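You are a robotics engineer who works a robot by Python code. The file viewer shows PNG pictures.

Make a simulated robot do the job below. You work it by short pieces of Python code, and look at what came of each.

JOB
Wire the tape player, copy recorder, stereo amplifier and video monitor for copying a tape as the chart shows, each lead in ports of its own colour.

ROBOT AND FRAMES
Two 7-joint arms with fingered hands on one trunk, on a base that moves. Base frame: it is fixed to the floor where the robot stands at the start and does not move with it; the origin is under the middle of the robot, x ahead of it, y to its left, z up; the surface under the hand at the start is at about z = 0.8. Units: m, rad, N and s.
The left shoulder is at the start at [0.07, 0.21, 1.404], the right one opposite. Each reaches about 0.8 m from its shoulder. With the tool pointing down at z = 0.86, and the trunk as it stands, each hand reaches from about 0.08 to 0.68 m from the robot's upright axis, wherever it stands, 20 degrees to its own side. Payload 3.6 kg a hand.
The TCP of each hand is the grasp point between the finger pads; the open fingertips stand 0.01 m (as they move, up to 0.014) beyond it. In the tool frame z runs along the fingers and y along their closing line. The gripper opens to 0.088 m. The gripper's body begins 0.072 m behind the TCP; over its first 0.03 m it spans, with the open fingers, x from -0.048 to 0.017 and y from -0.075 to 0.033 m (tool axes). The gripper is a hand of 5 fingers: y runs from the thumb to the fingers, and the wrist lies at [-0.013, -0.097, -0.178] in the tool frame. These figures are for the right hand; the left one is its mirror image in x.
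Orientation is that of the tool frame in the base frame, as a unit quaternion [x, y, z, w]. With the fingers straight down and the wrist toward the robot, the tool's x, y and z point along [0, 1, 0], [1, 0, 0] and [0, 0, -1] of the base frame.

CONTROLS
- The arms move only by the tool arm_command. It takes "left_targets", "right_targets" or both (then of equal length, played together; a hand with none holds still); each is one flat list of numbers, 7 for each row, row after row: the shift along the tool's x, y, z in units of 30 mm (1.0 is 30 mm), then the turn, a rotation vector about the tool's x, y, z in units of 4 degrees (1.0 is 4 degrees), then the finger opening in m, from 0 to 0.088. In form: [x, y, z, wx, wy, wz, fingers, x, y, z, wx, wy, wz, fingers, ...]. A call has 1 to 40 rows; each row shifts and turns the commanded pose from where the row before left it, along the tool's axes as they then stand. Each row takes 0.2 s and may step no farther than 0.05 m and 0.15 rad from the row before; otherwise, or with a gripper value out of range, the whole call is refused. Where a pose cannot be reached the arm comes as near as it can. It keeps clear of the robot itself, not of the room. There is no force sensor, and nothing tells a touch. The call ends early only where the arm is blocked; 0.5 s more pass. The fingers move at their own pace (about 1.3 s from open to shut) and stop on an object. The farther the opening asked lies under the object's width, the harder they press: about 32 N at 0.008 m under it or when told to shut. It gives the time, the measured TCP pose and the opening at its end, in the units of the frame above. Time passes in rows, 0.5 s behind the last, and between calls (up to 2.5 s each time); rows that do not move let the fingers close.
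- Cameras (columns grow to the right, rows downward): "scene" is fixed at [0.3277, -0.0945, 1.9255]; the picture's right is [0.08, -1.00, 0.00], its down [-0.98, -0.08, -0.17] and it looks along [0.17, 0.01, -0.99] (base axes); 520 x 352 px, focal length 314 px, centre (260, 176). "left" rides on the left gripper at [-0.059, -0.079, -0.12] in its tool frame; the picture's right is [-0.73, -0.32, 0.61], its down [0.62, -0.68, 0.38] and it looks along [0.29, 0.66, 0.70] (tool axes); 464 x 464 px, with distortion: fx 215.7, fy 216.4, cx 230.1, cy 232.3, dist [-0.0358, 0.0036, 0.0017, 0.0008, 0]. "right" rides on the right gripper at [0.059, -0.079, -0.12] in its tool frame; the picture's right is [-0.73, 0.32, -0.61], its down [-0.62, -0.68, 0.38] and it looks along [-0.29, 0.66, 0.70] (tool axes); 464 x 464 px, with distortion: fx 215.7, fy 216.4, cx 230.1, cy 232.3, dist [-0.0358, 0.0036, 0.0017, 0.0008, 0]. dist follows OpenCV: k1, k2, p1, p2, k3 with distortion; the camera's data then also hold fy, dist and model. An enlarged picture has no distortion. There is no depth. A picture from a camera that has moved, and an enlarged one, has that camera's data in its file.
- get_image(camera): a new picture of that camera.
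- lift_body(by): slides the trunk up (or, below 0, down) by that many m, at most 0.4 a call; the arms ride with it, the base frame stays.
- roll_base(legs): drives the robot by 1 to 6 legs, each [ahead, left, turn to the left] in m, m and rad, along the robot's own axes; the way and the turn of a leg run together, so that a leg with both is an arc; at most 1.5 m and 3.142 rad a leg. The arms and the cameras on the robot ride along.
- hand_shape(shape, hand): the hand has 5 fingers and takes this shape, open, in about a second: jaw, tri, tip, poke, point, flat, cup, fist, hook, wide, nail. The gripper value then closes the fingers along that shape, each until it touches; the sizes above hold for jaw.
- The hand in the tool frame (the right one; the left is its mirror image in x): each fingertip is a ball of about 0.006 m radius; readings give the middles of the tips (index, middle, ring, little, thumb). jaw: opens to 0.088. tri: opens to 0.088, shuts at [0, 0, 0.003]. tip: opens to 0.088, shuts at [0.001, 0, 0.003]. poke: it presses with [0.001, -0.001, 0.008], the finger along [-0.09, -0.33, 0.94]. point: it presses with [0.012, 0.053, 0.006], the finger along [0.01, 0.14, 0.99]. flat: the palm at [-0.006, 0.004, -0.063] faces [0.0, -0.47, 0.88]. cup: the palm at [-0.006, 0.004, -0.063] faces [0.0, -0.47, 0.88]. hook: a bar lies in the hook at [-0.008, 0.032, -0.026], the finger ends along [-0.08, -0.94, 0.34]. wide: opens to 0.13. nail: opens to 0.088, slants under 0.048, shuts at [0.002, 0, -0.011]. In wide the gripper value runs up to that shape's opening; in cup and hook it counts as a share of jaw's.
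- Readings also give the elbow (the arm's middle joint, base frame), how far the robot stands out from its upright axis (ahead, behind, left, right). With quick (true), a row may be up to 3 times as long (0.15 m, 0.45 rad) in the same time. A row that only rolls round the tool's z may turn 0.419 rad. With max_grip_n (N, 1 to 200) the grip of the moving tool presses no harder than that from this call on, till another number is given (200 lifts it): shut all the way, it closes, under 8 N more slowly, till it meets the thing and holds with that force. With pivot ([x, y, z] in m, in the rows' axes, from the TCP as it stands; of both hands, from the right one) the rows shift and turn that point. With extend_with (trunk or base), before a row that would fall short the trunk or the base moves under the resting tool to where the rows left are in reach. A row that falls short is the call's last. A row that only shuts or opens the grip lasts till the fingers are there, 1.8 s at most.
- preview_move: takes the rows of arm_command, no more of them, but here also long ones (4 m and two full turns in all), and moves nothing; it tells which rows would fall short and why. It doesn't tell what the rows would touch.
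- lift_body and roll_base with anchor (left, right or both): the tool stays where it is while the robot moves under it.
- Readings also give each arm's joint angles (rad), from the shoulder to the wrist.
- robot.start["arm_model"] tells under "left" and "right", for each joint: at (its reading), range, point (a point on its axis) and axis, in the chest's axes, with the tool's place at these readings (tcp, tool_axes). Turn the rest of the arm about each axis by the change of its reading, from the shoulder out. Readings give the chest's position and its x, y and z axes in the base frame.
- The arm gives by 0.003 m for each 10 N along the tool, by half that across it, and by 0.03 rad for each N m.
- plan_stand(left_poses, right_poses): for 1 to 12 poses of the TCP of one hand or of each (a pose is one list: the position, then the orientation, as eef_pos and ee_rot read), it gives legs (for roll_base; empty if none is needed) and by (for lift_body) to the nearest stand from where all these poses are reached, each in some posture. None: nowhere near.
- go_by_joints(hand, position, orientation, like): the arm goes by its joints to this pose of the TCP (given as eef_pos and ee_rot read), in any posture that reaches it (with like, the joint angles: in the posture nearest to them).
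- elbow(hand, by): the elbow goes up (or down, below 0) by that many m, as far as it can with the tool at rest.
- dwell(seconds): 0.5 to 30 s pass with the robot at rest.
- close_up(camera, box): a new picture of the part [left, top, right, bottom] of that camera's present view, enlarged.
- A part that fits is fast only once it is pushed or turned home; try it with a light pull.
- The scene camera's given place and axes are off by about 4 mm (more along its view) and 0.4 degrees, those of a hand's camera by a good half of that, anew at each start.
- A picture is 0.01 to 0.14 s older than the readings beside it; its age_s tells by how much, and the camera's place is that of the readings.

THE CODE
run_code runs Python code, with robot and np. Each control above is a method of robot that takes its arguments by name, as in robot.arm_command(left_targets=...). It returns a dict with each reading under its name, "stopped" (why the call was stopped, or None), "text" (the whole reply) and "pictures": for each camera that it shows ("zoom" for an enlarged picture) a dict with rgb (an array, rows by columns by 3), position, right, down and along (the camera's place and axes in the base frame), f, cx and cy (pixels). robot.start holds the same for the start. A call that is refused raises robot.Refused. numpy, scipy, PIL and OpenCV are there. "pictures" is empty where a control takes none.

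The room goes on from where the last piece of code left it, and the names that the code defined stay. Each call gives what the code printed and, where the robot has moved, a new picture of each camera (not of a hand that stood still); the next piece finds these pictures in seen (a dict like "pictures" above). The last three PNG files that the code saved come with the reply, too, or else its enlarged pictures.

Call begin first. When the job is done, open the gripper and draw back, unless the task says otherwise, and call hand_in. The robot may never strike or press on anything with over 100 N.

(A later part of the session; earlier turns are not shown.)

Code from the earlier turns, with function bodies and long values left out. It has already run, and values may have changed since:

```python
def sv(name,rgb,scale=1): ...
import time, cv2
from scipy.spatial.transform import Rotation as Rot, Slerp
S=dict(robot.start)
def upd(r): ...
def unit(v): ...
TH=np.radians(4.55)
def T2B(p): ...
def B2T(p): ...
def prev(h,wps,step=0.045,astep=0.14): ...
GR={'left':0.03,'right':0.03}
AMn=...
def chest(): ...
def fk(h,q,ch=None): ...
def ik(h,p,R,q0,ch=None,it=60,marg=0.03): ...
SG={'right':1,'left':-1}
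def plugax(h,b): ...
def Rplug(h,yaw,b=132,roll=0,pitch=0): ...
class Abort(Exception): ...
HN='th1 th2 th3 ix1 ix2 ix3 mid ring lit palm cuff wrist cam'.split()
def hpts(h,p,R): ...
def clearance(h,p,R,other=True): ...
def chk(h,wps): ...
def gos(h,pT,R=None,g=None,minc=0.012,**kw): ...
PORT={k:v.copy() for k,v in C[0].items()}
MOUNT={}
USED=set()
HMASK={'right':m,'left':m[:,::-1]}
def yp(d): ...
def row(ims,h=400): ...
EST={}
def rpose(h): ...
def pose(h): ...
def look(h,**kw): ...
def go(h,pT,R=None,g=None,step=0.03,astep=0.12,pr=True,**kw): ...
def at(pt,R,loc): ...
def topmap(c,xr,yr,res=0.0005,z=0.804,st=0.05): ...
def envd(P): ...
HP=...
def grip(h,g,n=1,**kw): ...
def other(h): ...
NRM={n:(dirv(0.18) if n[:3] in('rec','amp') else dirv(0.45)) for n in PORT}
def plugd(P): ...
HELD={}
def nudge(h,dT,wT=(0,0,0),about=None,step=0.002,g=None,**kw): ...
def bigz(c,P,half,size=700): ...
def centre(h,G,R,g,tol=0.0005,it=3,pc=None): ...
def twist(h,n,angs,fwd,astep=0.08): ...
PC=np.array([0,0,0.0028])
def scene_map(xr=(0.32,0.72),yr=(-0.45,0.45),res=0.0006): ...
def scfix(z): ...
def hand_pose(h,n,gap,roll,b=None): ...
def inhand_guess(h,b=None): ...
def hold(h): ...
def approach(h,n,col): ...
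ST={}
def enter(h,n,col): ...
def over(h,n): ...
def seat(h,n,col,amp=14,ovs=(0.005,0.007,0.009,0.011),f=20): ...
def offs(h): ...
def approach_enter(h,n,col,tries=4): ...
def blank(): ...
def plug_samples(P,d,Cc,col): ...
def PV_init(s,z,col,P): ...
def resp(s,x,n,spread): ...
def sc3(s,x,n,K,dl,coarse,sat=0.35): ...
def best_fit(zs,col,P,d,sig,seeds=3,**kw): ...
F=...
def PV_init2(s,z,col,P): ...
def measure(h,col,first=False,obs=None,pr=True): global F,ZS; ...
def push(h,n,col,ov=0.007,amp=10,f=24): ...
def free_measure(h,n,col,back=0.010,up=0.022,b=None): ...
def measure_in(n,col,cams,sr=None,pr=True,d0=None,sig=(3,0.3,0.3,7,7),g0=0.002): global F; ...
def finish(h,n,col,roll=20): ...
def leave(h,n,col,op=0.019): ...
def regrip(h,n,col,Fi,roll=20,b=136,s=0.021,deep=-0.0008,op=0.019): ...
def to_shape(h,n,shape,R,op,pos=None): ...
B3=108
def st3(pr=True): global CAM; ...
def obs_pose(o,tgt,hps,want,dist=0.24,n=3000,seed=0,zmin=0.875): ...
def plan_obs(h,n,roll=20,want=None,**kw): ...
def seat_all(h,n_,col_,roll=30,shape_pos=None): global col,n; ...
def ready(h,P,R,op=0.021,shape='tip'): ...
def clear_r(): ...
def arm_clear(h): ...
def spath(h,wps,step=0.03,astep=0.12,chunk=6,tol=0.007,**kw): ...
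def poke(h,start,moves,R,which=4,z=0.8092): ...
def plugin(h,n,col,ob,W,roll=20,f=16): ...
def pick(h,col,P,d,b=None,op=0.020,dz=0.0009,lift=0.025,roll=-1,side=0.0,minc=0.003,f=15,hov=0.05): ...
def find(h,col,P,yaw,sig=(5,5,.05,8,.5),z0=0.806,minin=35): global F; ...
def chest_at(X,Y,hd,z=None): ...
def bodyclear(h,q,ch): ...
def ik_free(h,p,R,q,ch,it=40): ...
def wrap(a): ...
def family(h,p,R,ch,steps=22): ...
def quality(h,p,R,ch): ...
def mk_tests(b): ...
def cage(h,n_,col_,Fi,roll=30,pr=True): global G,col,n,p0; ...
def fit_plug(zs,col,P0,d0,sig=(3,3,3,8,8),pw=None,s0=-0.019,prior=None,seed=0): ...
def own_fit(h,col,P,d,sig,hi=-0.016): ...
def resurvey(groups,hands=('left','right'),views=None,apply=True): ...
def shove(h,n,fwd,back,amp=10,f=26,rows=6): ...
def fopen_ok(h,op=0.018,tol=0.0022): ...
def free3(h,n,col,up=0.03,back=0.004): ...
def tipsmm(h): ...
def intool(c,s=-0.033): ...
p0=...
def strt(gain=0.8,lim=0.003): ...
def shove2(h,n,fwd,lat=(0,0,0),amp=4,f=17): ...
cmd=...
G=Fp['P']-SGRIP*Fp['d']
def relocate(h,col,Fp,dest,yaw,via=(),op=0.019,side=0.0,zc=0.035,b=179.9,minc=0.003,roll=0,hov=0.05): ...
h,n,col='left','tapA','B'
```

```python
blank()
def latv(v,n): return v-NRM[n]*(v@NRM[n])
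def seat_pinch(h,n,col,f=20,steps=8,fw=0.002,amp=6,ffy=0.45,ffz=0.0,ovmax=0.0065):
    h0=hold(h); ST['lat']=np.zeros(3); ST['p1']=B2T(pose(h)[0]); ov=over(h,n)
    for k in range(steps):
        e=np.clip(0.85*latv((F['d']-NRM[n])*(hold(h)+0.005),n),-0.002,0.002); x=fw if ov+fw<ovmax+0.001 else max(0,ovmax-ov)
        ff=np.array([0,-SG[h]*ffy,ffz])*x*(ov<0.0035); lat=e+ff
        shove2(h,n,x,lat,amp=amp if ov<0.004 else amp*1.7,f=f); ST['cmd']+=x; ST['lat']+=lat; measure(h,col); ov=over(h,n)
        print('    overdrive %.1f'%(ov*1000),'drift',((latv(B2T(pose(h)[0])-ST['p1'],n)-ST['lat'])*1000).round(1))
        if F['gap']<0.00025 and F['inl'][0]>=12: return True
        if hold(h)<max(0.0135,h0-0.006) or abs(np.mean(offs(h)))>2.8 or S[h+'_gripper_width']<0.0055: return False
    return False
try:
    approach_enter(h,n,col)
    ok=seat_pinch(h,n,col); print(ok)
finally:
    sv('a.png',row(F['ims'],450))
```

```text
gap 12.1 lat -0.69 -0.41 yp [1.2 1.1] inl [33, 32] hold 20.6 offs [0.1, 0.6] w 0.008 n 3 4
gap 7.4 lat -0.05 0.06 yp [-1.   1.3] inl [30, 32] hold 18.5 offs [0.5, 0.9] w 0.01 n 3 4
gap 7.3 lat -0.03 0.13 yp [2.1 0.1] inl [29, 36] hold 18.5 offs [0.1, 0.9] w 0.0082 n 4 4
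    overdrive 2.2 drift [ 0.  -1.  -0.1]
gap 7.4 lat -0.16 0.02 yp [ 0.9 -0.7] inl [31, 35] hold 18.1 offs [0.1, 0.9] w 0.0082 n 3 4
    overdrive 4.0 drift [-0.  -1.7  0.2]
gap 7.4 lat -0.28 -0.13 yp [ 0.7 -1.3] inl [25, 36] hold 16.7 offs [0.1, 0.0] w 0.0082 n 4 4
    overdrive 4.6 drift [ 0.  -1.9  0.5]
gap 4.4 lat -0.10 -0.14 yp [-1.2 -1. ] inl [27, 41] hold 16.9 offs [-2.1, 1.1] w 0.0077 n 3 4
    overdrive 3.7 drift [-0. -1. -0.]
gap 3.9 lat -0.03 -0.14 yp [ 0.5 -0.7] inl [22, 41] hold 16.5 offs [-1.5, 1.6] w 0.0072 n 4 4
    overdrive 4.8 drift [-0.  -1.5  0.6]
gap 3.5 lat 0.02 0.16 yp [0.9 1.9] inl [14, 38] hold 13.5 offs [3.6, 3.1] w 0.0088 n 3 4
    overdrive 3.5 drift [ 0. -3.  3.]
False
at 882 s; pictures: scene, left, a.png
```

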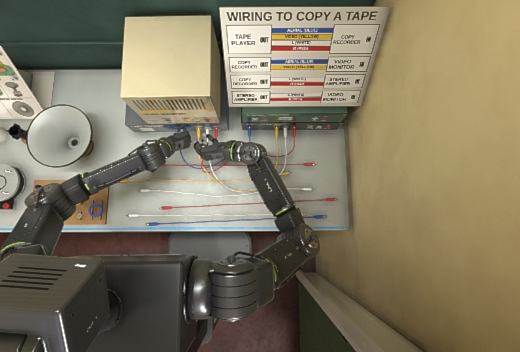

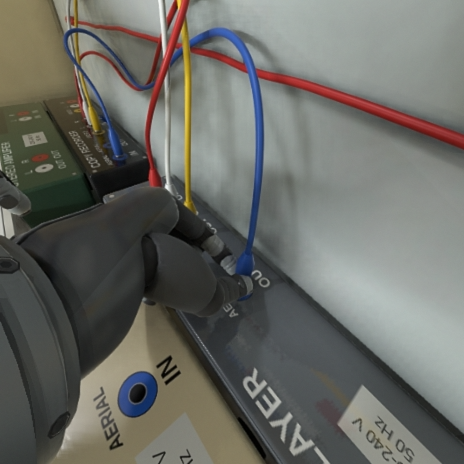

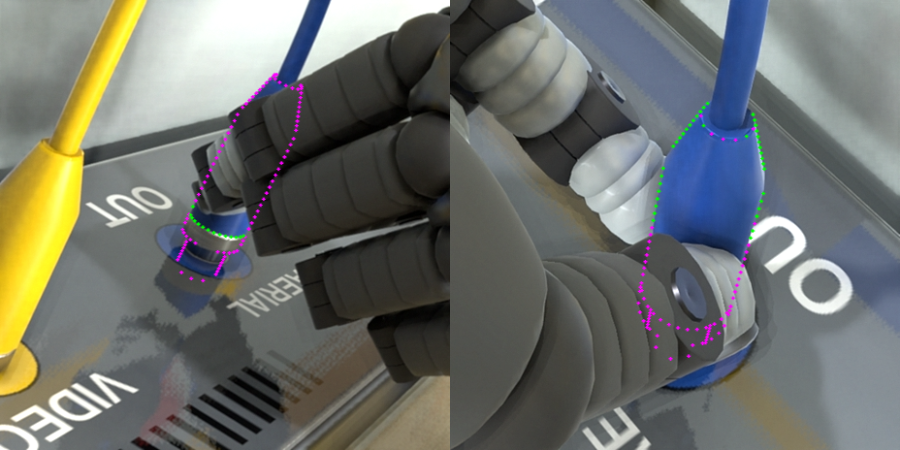

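```python
blank()
def unpinch(h,n,col):
    ov=np.clip(over(h,n),0,0.006); nudge(h,-ov*NRM[n]+np.array([0,SG[h]*0.4,0])*ov,step=0.003); grip(h,0.018,n=2); free_measure(h,n,col,up=0.028); HELD.pop(h,None); return dict(F)
def cage(h_,n_,col_,Fi,roll=30,s=0.0335,xo=0.0004,f=17,b=None):
    global h,n,col,p0,G,cmd
    h,n,col=h_,n_,col_; R3=Rplug(h,yp(NRM[n])[0],b=B3,roll=roll); up3=-B2T(R3@plugax(h,B3)[1]); pc=np.array([-SG[h]*xo,0.0012,0.003])
    for att in range(3):
        d=unit(3*Fi['d']+NRM[n]); G=PORT[n]-(Fi['gap']+s)*d
        gos(h,at(G+0.03*up3,R3,pc),R3,g=0.018,pr=False,minc=0.004); look(h,maxn=4)
        c=centre(h,G,R3,0.018,pc=pc,tol=0.0005,it=4)
        grip(h,0.0,n=2,max_grip_n=12); p0=B2T(look(h,maxn=4).tool()[0]); cmd=0; st3(pr=False); ov=0
        def rep(t): 
            it=intool(CAM[0]); print(t,'gap %.1f'%(F['gap']*1000),yp(F['d']),F['inl'],'in tool',it,tipsmm(h),'ov %.1f'%(ov*1000)); return it
        rep('closed'); ang=lambda: np.degrees(np.arccos(F['d']@NRM[n])); good=lambda: F['inl'][0]>=14
        for k in range(2):
            if ang()>2 and good(): nudge(h,np.clip(0.75*latv((F['d']-NRM[n])*0.038,n),-0.0025,0.0025),step=0.002); st3(pr=False); rep('straightened')
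        home=0
        for k in range(8):
            e=np.clip(0.8*latv((F['d']-NRM[n])*0.038,n),-0.002,0.002)*good(); x=float(np.clip(0.0072-ov,0,0.0025))
            if home: x=min(x,0.001)
            shove2(h,n,x,e+np.array([0,-SG[h]*0.5,0])*x*(ov<0.003),amp=5,f=f); cmd+=x; st3(pr=False); ov=cmd-(B2T(CAM[0].tool()[0])-p0)@NRM[n]; it=rep('pushed')
            if F['gap']<0.00025 and good(): 
                home+=1
                if ov>0.0038 or home>1: break
            if (ang()>6 and good()) or abs(it[0])>4.5 or it[2]<-2.5: print('  escaping'); break
        ims=list(F['ims']); bk=max(ov-0.001,0)
        nudge(h,-bk*NRM[n]+np.array([0,SG[h]*0.4,0])*bk,step=0.002); grip(h,0.018,n=2); c,o=free3(h,n,col); Fi=dict(F)
        if Fi['gap']<0.00045: break
        if Fi['gap']>0.007: raise Abort('came out')
    else: raise Abort('not home')
    USED.add(n); return ims+[bigz(o,PORT[n]-[0.003,0,0],0.014)[1]]
ims=[]
try:
    Fi=unpinch(h,n,col)
    to_shape(h,n,'tri',Rplug(h,yp(NRM[n])[0],b=B3,roll=30),0.018)
    ims=cage(h,n,col,Fi)
finally:
    sv('a.png',row(ims or F['ims'],450))
```

```text
left grip 0.017 ix [0.0005, 0.0153, 0.0028] th [-0.0003, -0.0162, 0.0033]
tapA free: gap 3.8 yp [0.8 1. ] inl [44, 69]
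left grip 0.0171 ix [-0.0066, 0.0154, 0.0027] th [-0.0002, -0.0145, 0.0017]
centre err [-0.18 -0.32 -0.02]
left grip 0.0 ix [-0.0068, 0.0023, 0.003] th [0.0002, -0.0068, 0.002]
closed gap 3.7 [-0.2  0.1] [38, 31] in tool [ 0.3 -0.2  3.9] [[-6.8, 2.3, 3.0], [8.2, 7.7, 4.9], [0.2, -6.8, 2.0]] ov 0.0
pushed gap 3.0 [-0.5  1.2] [34, 34] in tool [-0.5  0.5  3.7] [[-7.9, -1.5, 3.0], [8.2, 7.7, 4.9], [-0.4, -5.4, 1.8]] ov 1.4
pushed gap 2.4 [-0.1  0.7] [34, 30] in tool [-0.6  1.3  3.6] [[-7.9, -1.5, 3.0], [8.9, 7.7, 4.4], [-0.9, -5.6, 2.0]] ov 3.1
pushed gap 1.6 [0.7 0.8] [33, 34] in tool [-0.8  1.1  3.2] [[-7.9, -1.5, 3.0], [8.7, 6.8, 3.6], [-0.9, -5.6, 2.0]] ov 4.4
pushed gap 0.1 [ 0.3 -0.5] [38, 31] in tool [-1.1  0.9  3.1] [[-8.9, -2.4, 2.3], [8.7, 6.8, 3.6], [-0.9, -5.6, 2.0]] ov 5.3
left grip 0.0178 ix [-0.008, 0.0146, 0.003] th [-0.0004, -0.0158, 0.0034]
tapA free: gap 0.2 yp [ 1.  -0.1] inl [39, 77]
at 910 s; pictures: scene, left, a.png
```

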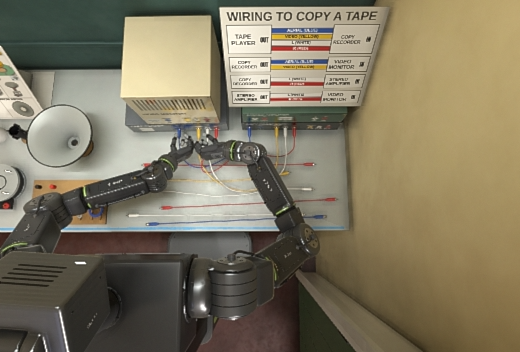

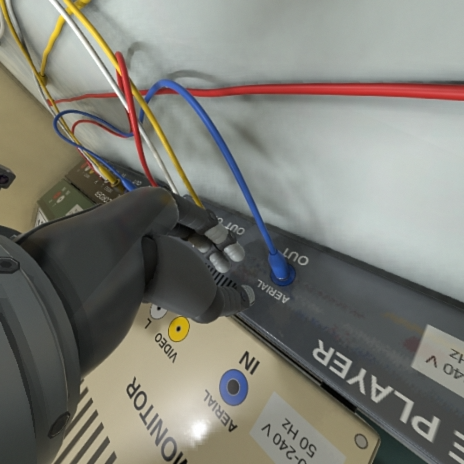

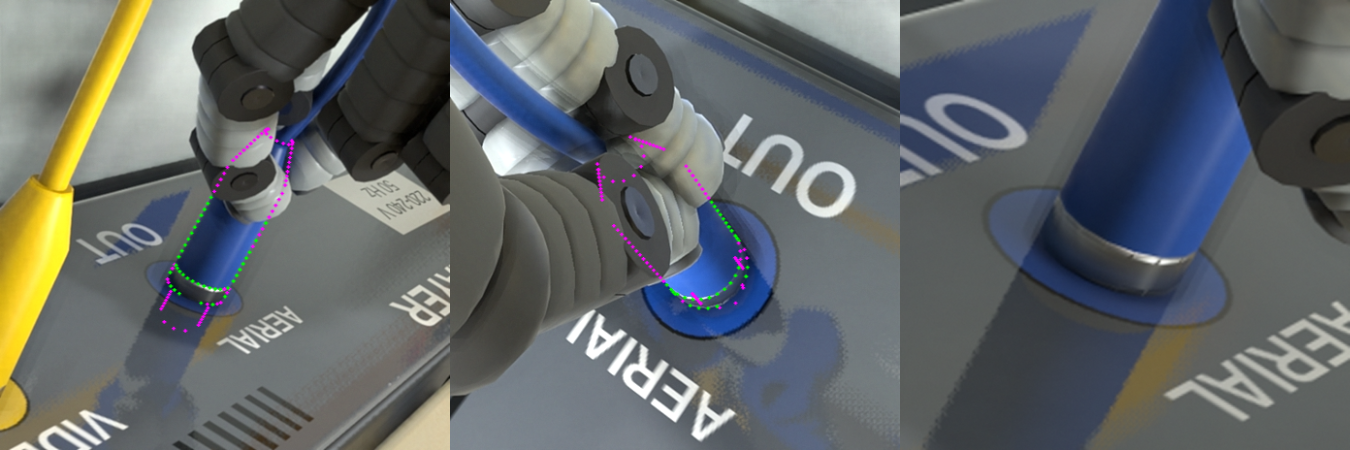

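```python
blank()
gos('left',[.58,.22,.93],Rplug('left',10,b=130,roll=10),pr=False)
ready('left',[.55,.36,1.02],Rplug('left',30,b=150),op=0.021,shape='tip')
gos('right',[.56,-.02,1.02],Rplug('right',25,b=140))
sv('a.png',scene_map())
print({k:(np.round(v,3) if not isinstance(v,str) else '') for k,v in S.items() if 'chest' in k or 'base' in k or 'stand' in k or 'out' in k})
```

```text
left grip 0.0201 ix [-0.0009, 0.0161, 0.0026] th [0.0002, -0.0178, 0.0021]
right at [ 0.562 -0.021  1.02 ] q [ 0.2   1.08 -0.42  2.15 -1.5   0.93  1.44] elb [ 0.27 -0.32  1.15]
{'stands out': array([0.442, 0.267, 0.567, 0.554]), 'chest position': array([0.129, 0.161, 1.297]), 'chest axes': array([[ 0.996,  0.086, -0.002],
       [-0.086,  0.996,  0.   ],
       [ 0.002,  0.   ,  1.   ]]), "right joints allow a turn about the tool's z of": array([ 1.92 , -2.793]), "left joints allow a turn about the tool's z of": array([ 3.142, -0.349]), 'left hand out of reach, approached as far as the arm can': '', 'right hand out of reach, approached as far as the arm can': ''}
at 918 s; pictures: scene, right, left, a.png
```

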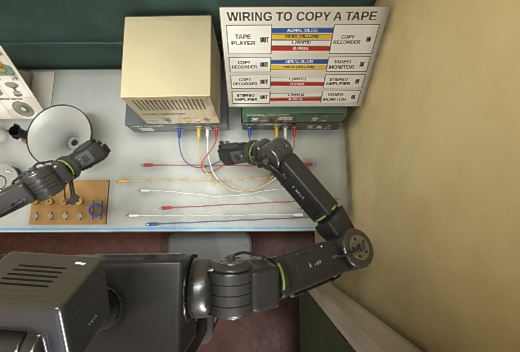

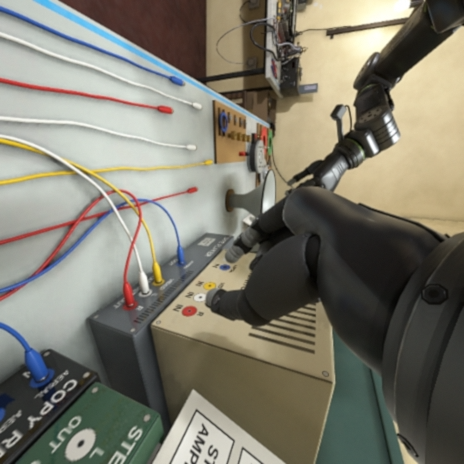

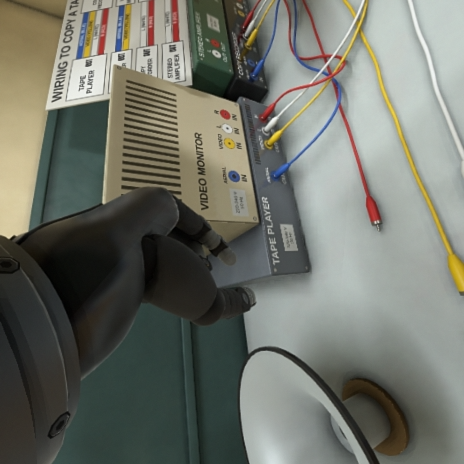

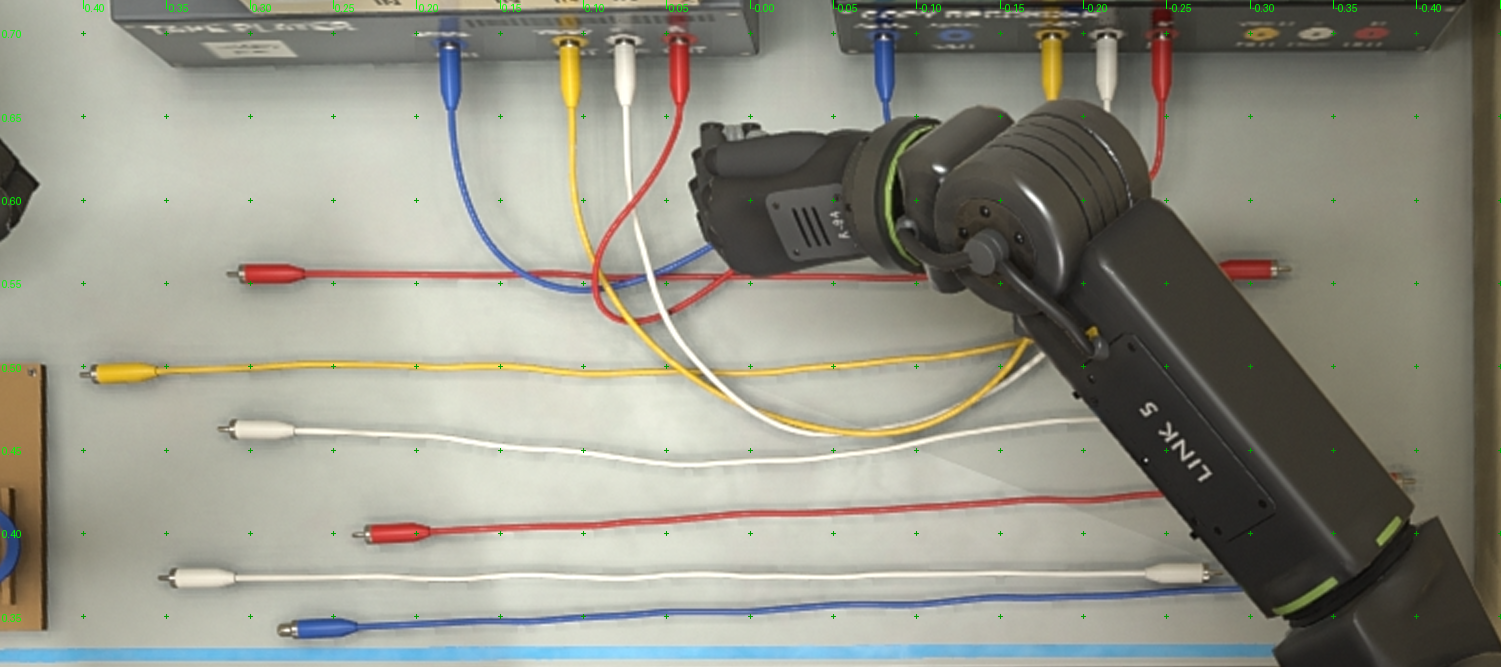

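```python
blank()
t0=time.time()
for st_ in ((.20,.226,0),(.14,.15,0)):
    ch=chest_at(*st_)
    for P in ([.54,.22],[.48,.12],[.46,.0],[.42,-.1]):
        out=[]
        for y in (30,50,70,90):
            R=Rplug('right',y,b=132,roll=-1); p=T2B(at([*P,.807],R,PC)); v,q=quality('right',p,R,ch)
            out.append('%d: %.2f %s c%.3f'%(y,v,'' if q is None else np.round(q[4:],1),clearance('right',p,R,other=False)[0]))
        print(st_,P,' | '.join(out))
print(time.time()-t0, AMn['right']['lo'],AMn['right']['hi'])
```

```text
(0.2, 0.226, 0) [0.54, 0.22] 30: 0.58 [ 1.2 -0.2 -1.8] c0.013 | 50: 0.78 [-0.9  0.4  0.4] c0.013 | 70: 0.70 [-0.7  0.7  0.1] c0.013 | 90: 0.40 [-0.6  1.  -0.1] c-0.018
(0.2, 0.226, 0) [0.48, 0.12] 30: 0.54 [ 0.7  0.1 -1.3] c0.013 | 50: 0.73 [-0.6  0.4 -0.1] c0.013 | 70: 0.69 [-0.7  0.7 -0. ] c0.013 | 90: 0.43 [-0.7  1.  -0.1] c0.013
(0.2, 0.226, 0) [0.46, 0.0] 30: 0.72 [ 0.1  0.5 -0.7] c0.013 | 50: 0.72 [-0.4  0.7 -0.3] c0.013 | 70: 0.50 [-0.6  0.9 -0.4] c0.013 | 90: 0.29 [-0.7  1.1 -0.4] c0.013
(0.2, 0.226, 0) [0.42, -0.1] 30: 0.65 [ 0.   0.8 -0.7] c0.013 | 50: 0.48 [-0.2  0.9 -0.7] c0.013 | 70: 0.32 [-0.4  1.1 -0.6] c0.013 | 90: 0.20 [-0.6  1.2 -0.7] c0.013
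(0.14, 0.15, 0) [0.54, 0.22] 30: 0.60 [-0.9 -0.1  0.8] c0.013 | 50: 0.59 [-0.5  0.4  0.2] c0.013 | 70: 0.52 [-0.5  0.8  0.1] c0.013 | 90: 0.21 [-0.2  1.2 -0.2] c-0.018
(0.14, 0.15, 0) [0.48, 0.12] 30: 0.60 [ 1.4 -0.2 -2. ] c0.013 | 50: 0.82 [-0.9  0.4  0.3] c0.013 | 70: 0.65 [-0.7  0.8  0.1] c0.013 | 90: 0.39 [-0.5  1.  -0.2] c0.013
(0.14, 0.15, 0) [0.46, 0.0] 30: 0.72 [ 0.2  0.3 -0.6] c0.013 | 50: 0.81 [-0.6  0.6 -0.1] c0.013 | 70: 0.53 [-0.6  0.9 -0.2] c0.013 | 90: 0.30 [-0.6  1.1 -0.3] c0.013
(0.14, 0.15, 0) [0.42, -0.1] 30: 0.80 [-0.   0.5 -0.6] c0.013 | 50: 0.64 [-0.3  0.8 -0.4] c0.013 | 70: 0.40 [-0.5  1.  -0.4] c0.013 | 90: 0.24 [-0.6  1.2 -0.5] c0.013
1.4452340602874756 [-1.1519 -0.4014 -2.5656  0.0349 -2.8623 -1.4137 -3.002 ] [2.9671 2.5656 2.5656 2.5133 2.8623 1.4137 3.002 ]
at 918 s; pictures: none, as the robot has not moved
```

```python
blank()
h='left'
try:
    gos(h,[.55,.29,.87],Rplug(h,90,b=179.9,roll=-2),g=0.019)
    Fp=find(h,'R',[.557,.310],90,sig=(6,6,.05,10,.5),minin=30)
    R=Rplug(h,105,b=179.9,roll=20)
    print(prev(h,[(T2B(at([.50,.29,.865],R,PC)),Rplug(h,95,b=179.9,roll=8),0.019),(T2B(at([.405,.275,.86],R,PC)),R,0.019),(T2B(at([.405,.275,.814],R,PC)),R,0.019)])[:400])
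finally:
    sv('a.png',F['ims'][0])
```

```text
left at [0.549 0.291 0.868] q [ 0.12  0.64 -0.81  2.08 -0.03 -1.26  0.98] elb [0.26 0.53 1.04]
found [0.5542 0.3118 0.806 ] [90.3  0. ] [70] n 1 raw z,pitch [ 0.806 -0.1  ]
every row is in reach
left fingertips at the last pose, as now bent (base frame): [[0.396, 0.312, 0.808], [0.391, 0.318, 0.855], [0.385, 0.33, 0.862], [0.383, 0.34, 0.868], [0.367, 0.302, 0.82]]
at 921 s; pictures: scene, left, a.png
```

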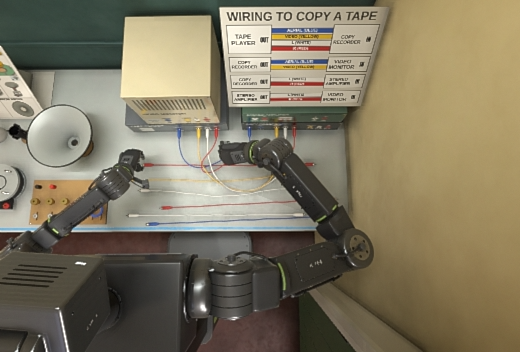

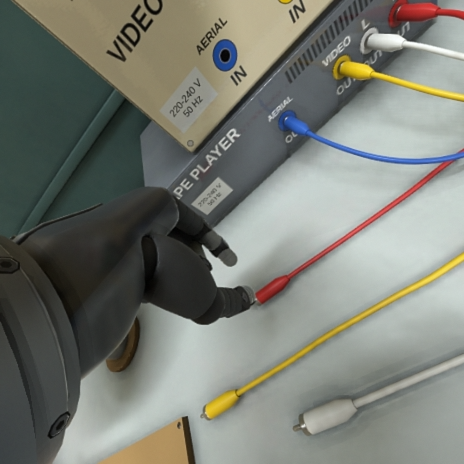

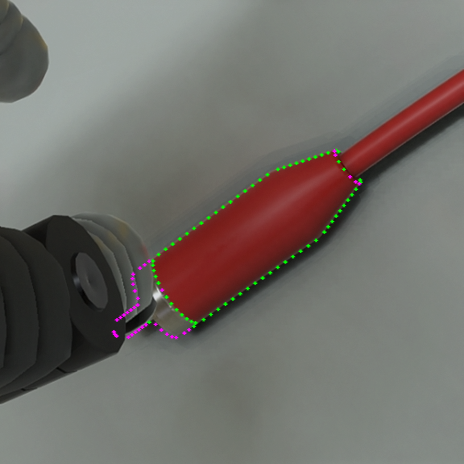

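```python
blank()
def setdown(h,W,dest,yaw,b,roll,z=0.8125,zc=0.05):
    R=Rplug(h,yaw,b=b,roll=roll); W=list(W)+[(T2B(at([*dest,0.807+zc],R,PC)),R,0)]
    c=chk(h,W)
    if c[0]<0.004: raise Abort('clearance %s'%(c,))
    spath(h,W,step=0.025); look(h,maxn=4); go(h,at([*dest,z],R,PC),R,step=0.008,pr=False); w=S[h+'_gripper_width']
    grip(h,0.020); nudge(h,[0,0,0.06],step=0.015); HELD.pop(h,None); print('laid down, had',w)
try:
    ims=pick(h,'R',Fp['P'],Fp['d'],b=179.9,op=0.019,dz=0.0007,roll=-2,f=12,lift=0.03)
    R=Rplug(h,97,b=179.9,roll=6)
    setdown(h,[(T2B(at([.52,.285,.865],R,PC)),R,0)],(.413,.262),112,179.9,18,zc=0.055)
    gos(h,[.50,.36,1.0],Rplug(h,50,b=165))
finally:
    sv('a.png',scene_map())
```

```text
pick err [-0.6  0.4  1.8] n 0 inl [45] thumb x -0.0004
pick err [-1.1 -0.6  1.8] n 0 inl [46] thumb x -0.0012
left grip 0.0091 ix [-0.0012, 0.0075, 0.0035] th [0.0014, -0.0116, 0.0023]
left grip 0.0082 ix [-0.001, 0.0065, 0.003] th [0.0014, -0.0116, 0.0023]
lifted w 0.0075 offs [1.9, 2.3] inl [29] dx [ 0.3  1.3 -1.9 -7.2  3.5]
left grip 0.0208 ix [0.0003, 0.0147, 0.0034] th [-0.0002, -0.0171, 0.0024]
laid down, had 0.0
Traceback (most recent call last):
  File "code132", line 12, in <module>
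    gos(h,[.50,.36,1.0],Rplug(h,50,b=165))
    ~~~^^^^^^^^^^^^^^^^^^^^^^^^^^^^^^^^^^^
  File "code14", line 36, in gos
    return go(h,pT,R,g,**kw)
  File "code19", line 36, in go
    r=spath(h,[(p,R,g)],step,astep,**kw)
  File "code74", line 17, in spath
    if np.linalg.norm(p1-p)>tol or Rot.from_matrix(R1@R.T).magnitude()>0.04: raise Abort('fell short %s q %s | %s'%(B2T(p1-p),S[h+'_joint angles'],[l for l in r['text'].split('\n') if 'short' in l]))
                                                                             ^^^^^^^^^^^^^^^^^^^^^^^^^^^^^^^^^^^^^^^^^^^^^^^^^^^^^^^^^^^^^^^^^^^^^^^^^^^^^^^^^^^^^^^^^^^^^^^^^^^^^^^^^^^^^^^^^^^^^^^^^^
Abort: fell short [-0.0313 -0.0359 -0.0477] q [1.698, 0.85, -2.492, 2.522, 0.276, -1.213, 1.749] | ['left hand out of reach, approached as far as the arm can: row 7 (row 7: joint 4 at its end (1 is at the shoulder); short by 0.014 m and 0.087 rad)']
at 937 s; pictures: scene, left, a.png
```

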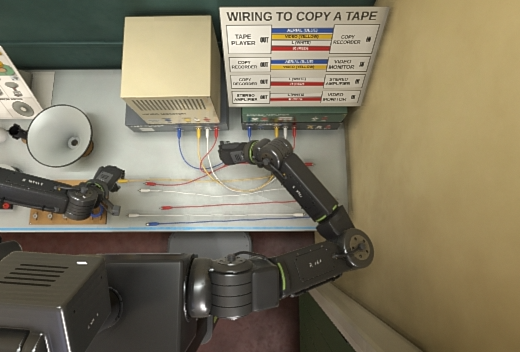

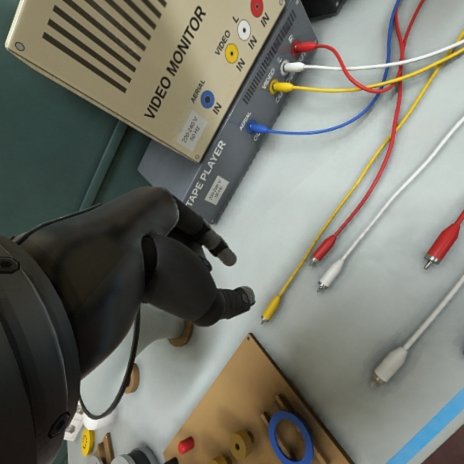

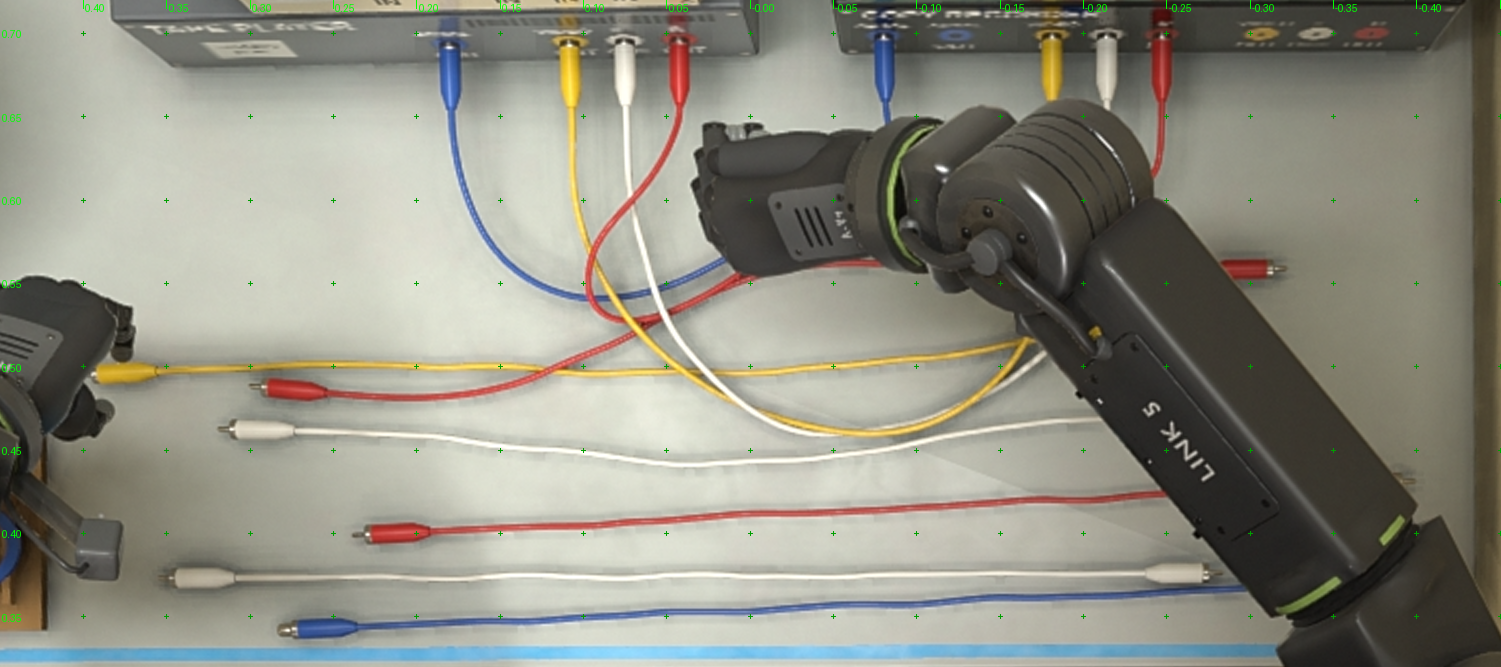

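```python
blank()
EST.clear()
print(B2T(pose('left')[0]),S['left_joint angles'],B2T(S['left_elbow']),arm_clear('left'))
R=Rplug('left',20,b=135,roll=10)
print(prev('left',[(T2B([.55,.26,.95]),Rplug('left',50,b=160),0.02),(T2B([.58,.20,.97]),R,0.02)])[:500])
print(chk('left',[(T2B([.55,.26,.95]),Rplug('left',50,b=160)),(T2B([.58,.20,.97]),R)]))
```

```text
[0.4687 0.3241 0.9523] [1.698, 0.85, -2.492, 2.522, 0.276, -1.213, 1.749] [0.4219 0.5828 1.2976] (0.1306482015825366, 'horn')
every row is in reach
left fingertips at the last pose, as now bent (base frame): [[0.571, 0.232, 0.964], [0.542, 0.233, 1.003], [0.547, 0.235, 1.017], [0.55, 0.236, 1.028], [0.557, 0.261, 0.971]]
(0.09209517124109358, 'left:lit')
at 937 s; pictures: scene
```

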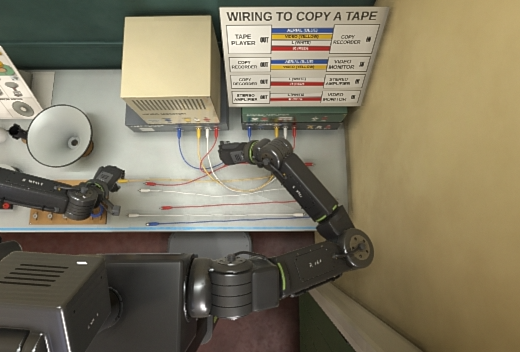

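```python
blank()
gos('left',[.55,.26,.95],Rplug('left',50,b=160),pr=False); gos('left',[.55,.17,.98],R)
if S['left_elbow'][2]>1.18: upd(robot.elbow(hand='left',by=-0.15)); print(S['left_joint angles'],B2T(S['left_elbow']))
gos('right',[.53,-.12,1.0],Rplug('right',25,b=140))
print(B2T(S['chest position']),np.degrees(np.arctan2(S['chest axes'][0][1],S['chest axes'][0][0]))-np.degrees(TH),[k for k in S.keys()])
```

```text
left at [0.552 0.169 0.979] q [ 1.62  0.26 -2.28  2.24  0.26 -1.31  0.91] elb [0.51 0.42 1.3 ]
[1.161, 0.49, -1.833, 2.241, 0.145, -1.415, 0.393] [0.4655 0.4817 1.1736]
right at [ 0.529 -0.119  1.002] q [-0.39  1.36  0.01  2.06 -1.04  0.82  0.93] elb [ 0.21 -0.36  1.23]
[0.1407 0.1481 1.2949] 0.38921554212619913 ['stopped', 'text', 'time_s', 'left_eef_pos', 'left_ee_rot', 'left_gripper_width', 'left_shape', 'left_fingertips', 'left_joint angles', 'left_elbow', 'right_eef_pos', 'right_ee_rot', 'right_gripper_width', 'right_shape', 'right_fingertips', 'right_joint angles', 'right_elbow', 'trunk travel left (down, up)', 'robot x, y, heading', 'stands out', 'chest position', 'chest axes', 'pictures', 'arm_model', "right joints allow a turn about the tool's z of", 'stopped in row 3 (right hand)', "left joints allow a turn about the tool's z of", 'left hand out of reach, approached as far as the arm can', 'stopped in row 8 (right hand)', 'right hand out of reach, approached as far as the arm can']
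at 944 s; pictures: scene, right, left
```

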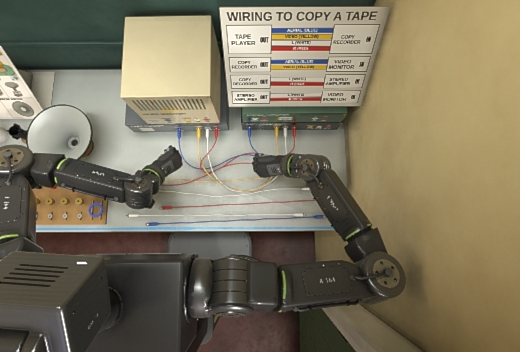

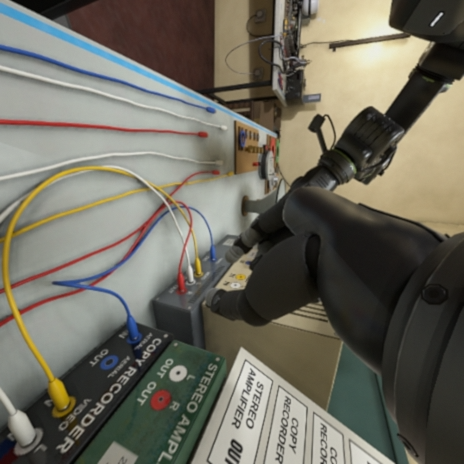

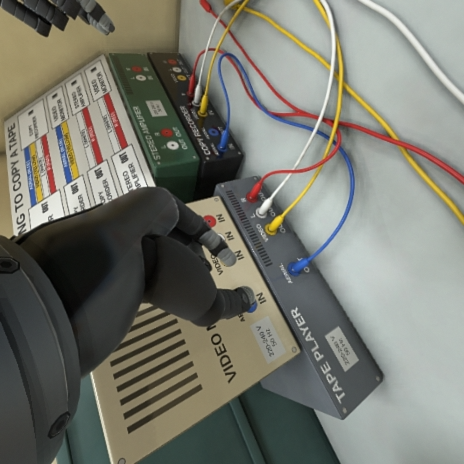

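```python
blank()
def base_to(X,Y,hd=0.0):
    cp=S['chest position']; cR=np.array(S['chest axes']); d=T2B([X,Y,cp[2]])-cp; a=np.radians(hd)+TH-np.arctan2(cR[0][1],cR[0][0])
    r=upd(robot.roll_base(legs=[[float(d@cR[0]),float(d@cR[1]),float(a)]])); EST.clear(); cR=np.array(S['chest axes'])
    print('base',B2T(S['chest position']),np.degrees(np.arctan2(cR[0][1],cR[0][0])-TH).round(1),r['stopped'])
base_to(.20,.226)
print(B2T(pose('left')[0]),B2T(pose('right')[0]),arm_clear('left'),arm_clear('right'))
ch=chest_at(.20,.226,0)
for n_ in ('recRo','recLo','recVo','ampRi','ampLi','recAo','ampRo','ampLo','monR','monL','monV','monA'):
    p,R=hand_pose('right',n_,0,20); R3=Rplug('right',0,b=B3,roll=30); p3=T2B(PORT[n_]-[.035,0,0])
    print(n_,np.round(quality('right',p,R,ch)[0],2),clearance('right',p,R,other=False),np.round(quality('right',p3,R3,ch)[0],2),clearance('right',p3,R3,other=False))
for P in ([.559,-.292],[.466,-.284],[.524,-.2],[.43,-.369],[.373,-.269],[.365,-.319]):
    R=Rplug('right',-90,b=132,roll=-1); p=T2B(at([*P,.807],R,PC)); v,q=quality('right',p,R,ch); print(P,round(v,2),None if q is None else q.round(2))
```

```text
base [0.1984 0.2257 1.2963] -0.0 None
[0.6098 0.2436 0.9799] [ 0.5859 -0.0457  1.0011] (0.12562702654647884, 'horn') (0.10765604446321848, 'wall')
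recRo 0.24 (-0.0022153725422591197, 'wall:wrist') 0.12 (-0.005562348235512604, 'wall:wrist')
recLo 0.51 (0.026008715742033457, 'right:lit') 0.43 (0.026438593414474354, 'wall:wrist')
recVo 0.69 (0.026113053844872176, 'right:lit') 0.63 (0.0282784939529176, 'table:ix1')
ampRi 0.77 (0.027410434392964644, 'right:lit') 0.75 (0.024343299588708844, 'wall:wrist')
ampLi 0.87 (0.027601422641365066, 'right:lit') 0.87 (0.04423115057624017, 'right:th1')
recAo 0.84 (0.026700823914621703, 'right:lit') 0.88 (0.02835206161629967, 'table:ix1')
ampRo 0.61 (0.028248170946088502, 'right:lit') 0.6 (0.0448909824500956, 'right:th1')
ampLo 0.55 (0.028360324585630987, 'right:lit') 0.54 (0.04500067172024836, 'right:th1')
monR 0.4 (0.024816489041009644, 'left:lit') 0.38 (0.04253225578473319, 'left:th1')
monL 0.4 (0.02534435249566825, 'left:lit') 0.38 (0.0430601192393918, 'left:th1')
monV 0.41 (0.025912578941645344, 'left:lit') 0.4 (0.043628345685369004, 'left:th1')
monA 0.48 (0.0272249602242668, 'left:lit') 0.46 (0.04494072696799035, 'left:th1')
[0.559, -0.292] 0.69 [-0.41  0.55  0.07  1.65 -0.52 -0.72  0.34]
[0.466, -0.284] 0.46 [-0.69  0.37  0.26  1.82 -0.61 -0.58  0.32]
[0.524, -0.2] 0.54 [-0.52  0.39 -0.02  1.86 -0.72 -0.87  0.38]
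[0.43, -0.369] 0.49 [-0.66  0.3   0.57  1.65 -0.11 -0.3  -0.26]
[0.373, -0.269] 0.24 [-0.91  0.15  0.41  1.9  -0.78 -0.37  0.38]
[0.365, -0.319] 0.31 [-0.85  0.14  0.57  1.8  -0.36 -0.22 -0.04]
at 946 s; pictures: scene, right, left
```

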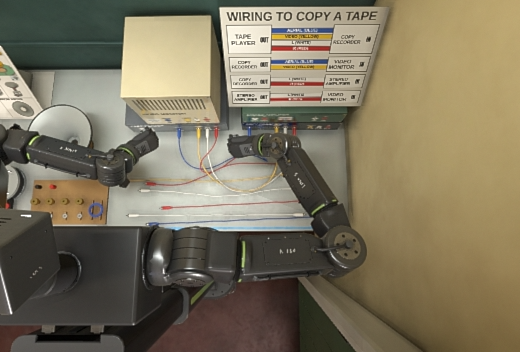

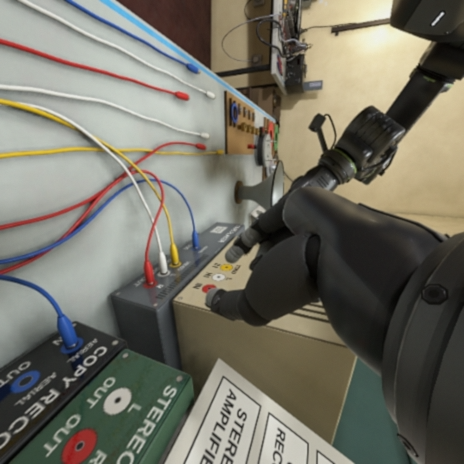

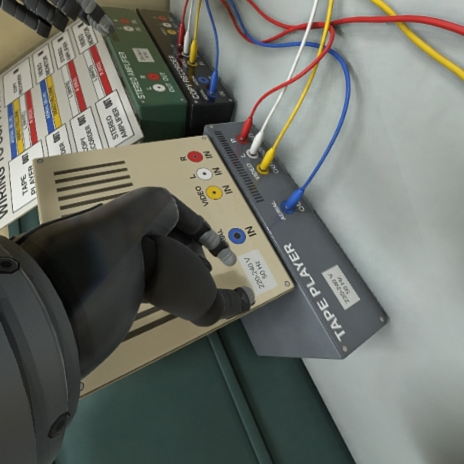

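```python
blank()
n='recRo'
print(list(zip(HN,HP.round(3).tolist())))
for ro in (25,30,35,40,45,50):
    p,R=hand_pose('right',n,0,ro); R3=Rplug('right',0,b=B3,roll=ro); p3=T2B(PORT[n]-[.035,0,0])
    print(ro,np.round(quality('right',p,R,ch)[0],2),clearance('right',p,R,other=False),np.round(quality('right',p3,R3,ch)[0],2),clearance('right',p3,R3,other=False))
def plan_obs(h,n,roll=20,want=None,roll3=30,**kw):
    R3=Rplug(h,0,b=B3,roll=roll3); hps=[hand_pose(h,n,0.0,roll),hand_pose(h,n,0.04,roll),(T2B(PORT[n]+[-0.045,0.015*SG[h],0.028]),R3),(T2B(PORT[n]+[-0.085,0,0.062]),R3)]
    ob=obs_pose(other(h),PORT[n]-[0.015,0,0],hps,want or [0.36,-0.88*SG[h],-0.3],**kw)
    if ob is None: print('no obs pose'); return None
    print('obs',B2T(ob[1]).round(3),np.round(ob[3],2),ob[4].round(2)); return ob
for n_,ro,r3 in (('recRo',34,42),('recLo',22,30),('recVo',20,30),('ampRi',20,30)):
    ob=plan_obs('right',n_,roll=ro,roll3=r3,n=6000)
```

```text
[('th1', [0.0, -0.021, -0.02, 0.009]), ('th2', [0.0, -0.025, -0.05, 0.018]), ('th3', [-0.005, -0.04, -0.09, 0.022]), ('ix1', [0.0, 0.02, -0.02, 0.008]), ('ix2', [0.003, 0.024, -0.052, 0.012]), ('ix3', [0.005, 0.0, -0.08, 0.014]), ('mid', [-0.012, 0.025, -0.045, 0.01]), ('ring', [-0.026, 0.022, -0.047, 0.01]), ('lit', [-0.039, 0.014, -0.052, 0.009]), ('palm', [-0.034, -0.005, -0.085, 0.014]), ('cuff', [-0.013, -0.06, -0.13, 0.04]), ('wrist', [-0.013, -0.097, -0.178, 0.06]), ('cam', [0.062, -0.085, -0.127, 0.026])]
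25 0.39 (0.01155218617122733, 'wall:wrist') -9 (-0.014682851141754716, 'wall:wrist')
30 0.51 (0.024987492000318547, 'wall:cam') 0.12 (-0.005562348235512604, 'wall:wrist')
35 0.6 (0.02602143048139461, 'right:lit') 0.27 (-0.002181313312648401, 'wall:cam')
40 0.68 (0.026034695922634195, 'right:lit') 0.38 (0.0009679645206160069, 'wall:cam')
45 0.74 (0.026046555379435683, 'right:lit') 0.47 (0.004709269486167424, 'wall:cam')
50 0.8 (0.02605691859417248, 'right:lit') 0.55 (0.009014127994156209, 'wall:cam')
Traceback (most recent call last):
  File "code136", line 13, in <module>
    ob=plan_obs('right',n_,roll=ro,roll3=r3,n=6000)
TypeError: plan_obs() got multiple values for argument 'n'
at 946 s; pictures: none, as the robot has not moved
```

```python
blank()
for ro in (50,55,60):
    R3=Rplug('right',0,b=B3,roll=ro); p3=T2B(PORT['recRo']-[.035,0,0]); P,r=hpts('right',p3,R3)
    print(ro,np.round(quality('right',p3,R3,ch)[0],2),{k:round(float((d-r).min()),3) for k,d in envd(P).items() if (d-r).min()<.05})
def plan_obs(h,nm,roll=20,want=None,roll3=30,**kw):
    R3=Rplug(h,0,b=B3,roll=roll3); hps=[hand_pose(h,nm,0.0,roll),hand_pose(h,nm,0.04,roll),(T2B(PORT[nm]+[-0.045,0.015*SG[h],0.028]),R3),(T2B(PORT[nm]+[-0.085,0,0.062]),R3)]
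    ob=obs_pose(other(h),PORT[nm]-[0.015,0,0],hps,want or [0.36,-0.88*SG[h],-0.3],**kw)
    if ob is None: print('no obs pose'); return None
    print('obs',B2T(ob[1]).round(3),np.round(ob[3],2),ob[4].round(2)); return ob
for n_,ro,r3 in (('recRo',32,52),('recLo',22,32),('recVo',20,30),('ampRi',20,30)):
    ob=plan_obs('right',n_,roll=ro,roll3=r3,n=6000)
```

```text
50 0.55 {'table': 0.019, 'right': 0.044, 'wall': 0.009}
55 0.61 {'table': 0.017, 'right': 0.044, 'wall': 0.014}
60 0.67 {'table': 0.015, 'right': 0.044, 'wall': 0.019}
no obs pose
no obs pose
no obs pose
no obs pose
at 946 s; pictures: none, as the robot has not moved
```

```python
blank()
def obs_cands(o,tgt,hps,want,dist=0.24,n=4000,seed=0,zmin=0.875,dmax=0.16):
    h=other(o); Q=[];s=[]
    for hp in hps: a,b=hpts(h,*hp); Q+=[a,[B2T(hp[0])]]; s+=[b,[.05 if hp is hps[-1] else .025]]
    Q=np.vstack(Q); s=np.concatenate(s); rg=np.random.default_rng(seed); out=[]; sg=SG[o]
    hm=cv2.dilate(np.ascontiguousarray(HMASK[o]),np.ones((61,61),'uint8')); hm[205:345,185:279]=1
    for i in range(n):
        yaw,roll,pit=sg*rg.uniform(-10,65),rg.uniform(-5,35),rg.uniform(-25,20); R=Rplug(o,yaw,roll=roll,pitch=pit)
        v=unit(unit(want)+0.13*rg.normal(size=3)); D=rg.uniform(dist-0.03,dist+dmax); cam=np.array(tgt)-D*v; p=T2B(cam)-R@MOUNT[o][0]
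        q=(R@MOUNT[o][1]).T@T2B(v)
        if q[2]<0.6: continue
        u,w=230+212*q[0]/q[2],232+212*q[1]/q[2]
        if not(55<u<410 and 55<w<410) or hm[int(w),int(u)]: continue
        P,r=hpts(o,p,R); P=np.vstack([P,B2T(p)]); r=np.r_[r,.022]
        if (P[:,2]-r).min()<zmin or min((d-r).min() for d in envd(P).values())<0.022 or (plugd(P)-r).min()<0.018: continue
        if (np.linalg.norm(P[:,None]-Q[None],axis=2)-r[:,None]-s[None]).min()<0.022: continue
        out.append((max(0,D-dist)/0.1+np.arccos(min(1,v@unit(want)))/0.25+0.15*Rot.from_matrix(R@pose(o)[1].T).magnitude(),p,R,(yaw,roll,pit,D,u,w),v))
    out.sort(key=lambda t:t[0]); return out
def obs_pick(o,out,ch=None,top=400):
    for c in out[:top]:
        q,ok=ik(o,c[1],c[2],S[o+'_joint angles'],ch=ch,marg=0.12,it=30)
        if ok and q[3]>0.6 and bodyclear(o,q,ch if ch is not None else chest())>0.0: return c+(q,)
def hps_for(h,nm,roll,roll3):
    R3=Rplug(h,0,b=B3,roll=roll3); up3=-B2T(R3@plugax(h,B3)[1])
    return [hand_pose(h,nm,0.0,roll),hand_pose(h,nm,0.04,roll),(T2B(PORT[nm]+[-0.04,0,0]+0.032*up3),R3),(T2B(PORT[nm]+[-0.085,0,0.062]),R3)]
def plan_obs(h,nm,roll=20,want=None,roll3=30,ch=None,**kw):
    ob=obs_pick(other(h),obs_cands(other(h),PORT[nm]-[0.015,0,0],hps_for(h,nm,roll,roll3),want or [0.36,-0.88*SG[h],-0.3],**kw),ch)
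    if ob is None: print('no obs pose'); return None
    print('obs',B2T(ob[1]).round(3),np.round(ob[3],2),ob[4].round(2),ob[5].round(2)); return ob
print(chest())
t0=time.time()
out=obs_cands('left',PORT['recRo']-[.015,0,0],hps_for('right','recRo',32,55),[0.36,-0.88,-0.3]); print(len(out))
for st_ in ((.20,.226,0),(.20,.15,0),(.20,.10,0),(.20,.05,0)):
    ch=chest_at(*st_); ob=obs_pick('left',out,ch)
    p,R=hand_pose('right','recRo',0.03,32); v,q=quality('right',p,R,ch); el=B2T(fk('right',q,ch)[2][3])
    print(st_,None if ob is None else (round(ob[0],2),B2T(ob[1]).round(3),np.round(ob[3],2),ob[4].round(2),ob[5].round(2)),round(v,2),el.round(2))
print(time.time()-t0)
```

```text
(array([0.1799, 0.2407, 1.2963]), array([[ 0.9969, -0.0785,  0.0015],
       [ 0.0785,  0.9969, -0.0019],
       [-0.0013,  0.002 ,  1.    ]]))
331
(0.2, 0.226, 0) None 0.66 [ 0.28 -0.25  1.14]
(0.2, 0.15, 0) (np.float64(1.35), array([ 0.597, -0.206,  0.97 ]), array([-41.14,   0.28, -22.16,   0.34, 328.88, 241.46]), array([ 0.36, -0.87, -0.33]), array([ 1.  , -0.27, -1.82,  1.14, -0.48, -0.15,  0.26])) 1.01 [ 0.28 -0.35  1.18]
(0.2, 0.1, 0) (np.float64(0.94), array([ 0.604, -0.234,  0.949]), array([-40.19,  -4.12, -21.13,   0.31, 328.6 , 254.11]), array([ 0.37, -0.88, -0.29]), array([ 0.87, -0.2 , -1.69,  1.12, -0.66, -0.02,  0.31])) 0.94 [ 0.32 -0.41  1.23]
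(0.2, 0.05, 0) (np.float64(0.87), array([ 0.612, -0.262,  0.938]), array([-37.52,   3.93, -23.56,   0.28, 316.29, 239.81]), array([ 0.43, -0.85, -0.3 ]), array([ 0.98, -0.17, -1.87,  1.22, -0.64, -0.28,  0.36])) 0.81 [ 0.3  -0.45  1.19]
10.627264499664307
at 946 s; pictures: none, as the robot has not moved
```

```python
blank()
def jpath_clear(h,q1,q0=None,N=16):
    q0=np.array(S[h+'_joint angles']) if q0 is None else q0; best=(9,)
    for t in np.linspace(0,1,N):
        q=q0+(q1-q0)*t; p,R,pts,_=fk(h,q); c=clearance(h,p,R); e,w=B2T(pts[3]),B2T(pts[5]); P=np.array([e+(w-e)*u for u in np.linspace(0,1,7)]); r=np.array([.072,.05,.045,.045,.045,.05,.058])
        a=min((float((d-r).min()),k) for k,d in envd(P).items()); zt=(B2T(p)[2]-0.86,'low')
        best=min(best,c+(round(t,2),),a+(round(t,2),),zt+(round(t,2),))
    return best
def byj(h,P,R,like,minc=0.03):
    q1,ok=ik(h,T2B(P),R,like); c=jpath_clear(h,q1); print('joint path',ok,q1.round(2),c)
    if not ok or c[0]<minc: raise Abort('joint path')
    r=upd(robot.go_by_joints(hand=h,position=[float(x) for x in T2B(P)],orientation=[float(x) for x in Rot.from_matrix(R).as_quat()],like=[float(x) for x in q1])); EST.pop(h,None)
    print(h,B2T(rpose(h)[0]).round(3),S[h+'_joint angles'],B2T(S[h+'_elbow']).round(2),r['stopped'])
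gos('right',[.53,-.12,1.0],Rplug('right',10,b=140))
q1,ok=ik('right',T2B([.53,-.25,.96]),Rplug('right',-75,b=135),[-0.4,0.55,0.07,1.8,-0.5,-0.8,0.3]); print(q1,ok,jpath_clear('right',q1))
```

```text
right at [ 0.531 -0.117  1.003] q [-0.92  0.95  0.68  2.14 -1.23  1.02  1.03] elb [ 0.15 -0.24  1.18]
[-0.9207  0.843   0.4222  2.2807 -0.0447 -0.8443  0.1623] True (0.03861615622406202, 'frame', np.float64(0.0))
at 948 s; pictures: scene, right
```

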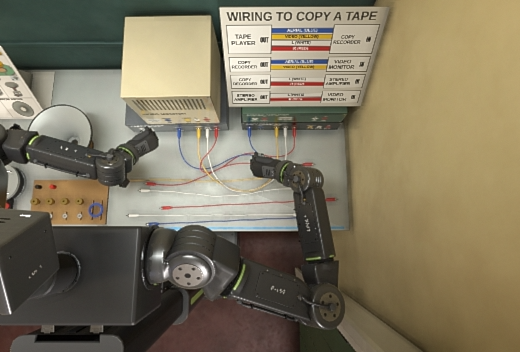

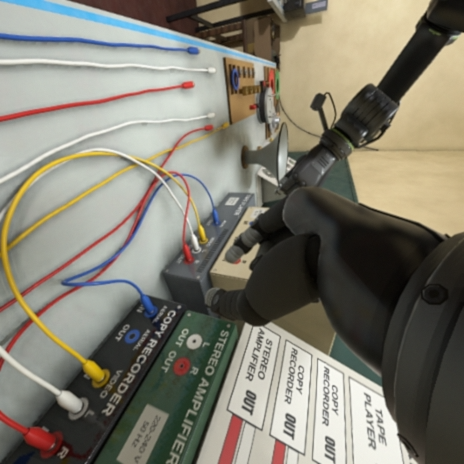

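```python
blank()
h='right'
try:
    byj(h,[.57,-.27,.93],Rplug(h,-80,b=135),[-0.4,0.5,0.07,1.9,-0.5,-0.8,0.3],minc=0.025)
    grip(h,0.020)
    gos(h,[.555,-.285,.865],Rplug(h,-90,b=132,roll=-1))
    Fp=find(h,'R',[.559,-.311],-90,sig=(6,6,.05,10,.5),minin=30)
finally:
    c=look(h,maxn=4)
    sv('a.png',row([F['ims'][0],topmap(c.img(),(0.44,0.68),(-0.42,-0.12),0.0005,z=0.806)],480))
```

```text
joint path True [-0.63  0.82  0.24  2.08 -0.06 -0.89  0.13] (0.03861615622406202, 'frame', np.float64(0.0))
right [ 0.569 -0.27   0.93 ] [-0.641, 0.813, 0.255, 2.089, -0.066, -0.883, 0.131] [ 0.17 -0.21  1.12] None
right grip 0.0197 ix [0.0014, 0.0117, 0.0022] th [-0.0001, -0.0138, 0.0007]
right at [ 0.555 -0.284  0.865] q [-0.51  0.6   0.16  1.89 -0.37 -0.85  0.22] elb [ 0.17 -0.16  1.07]
found [ 0.5575 -0.3095  0.806 ] [-89.3   0. ] [76] n 3 raw z,pitch [ 0.806 -0.3  ]
at 952 s; pictures: scene, right, a.png
```

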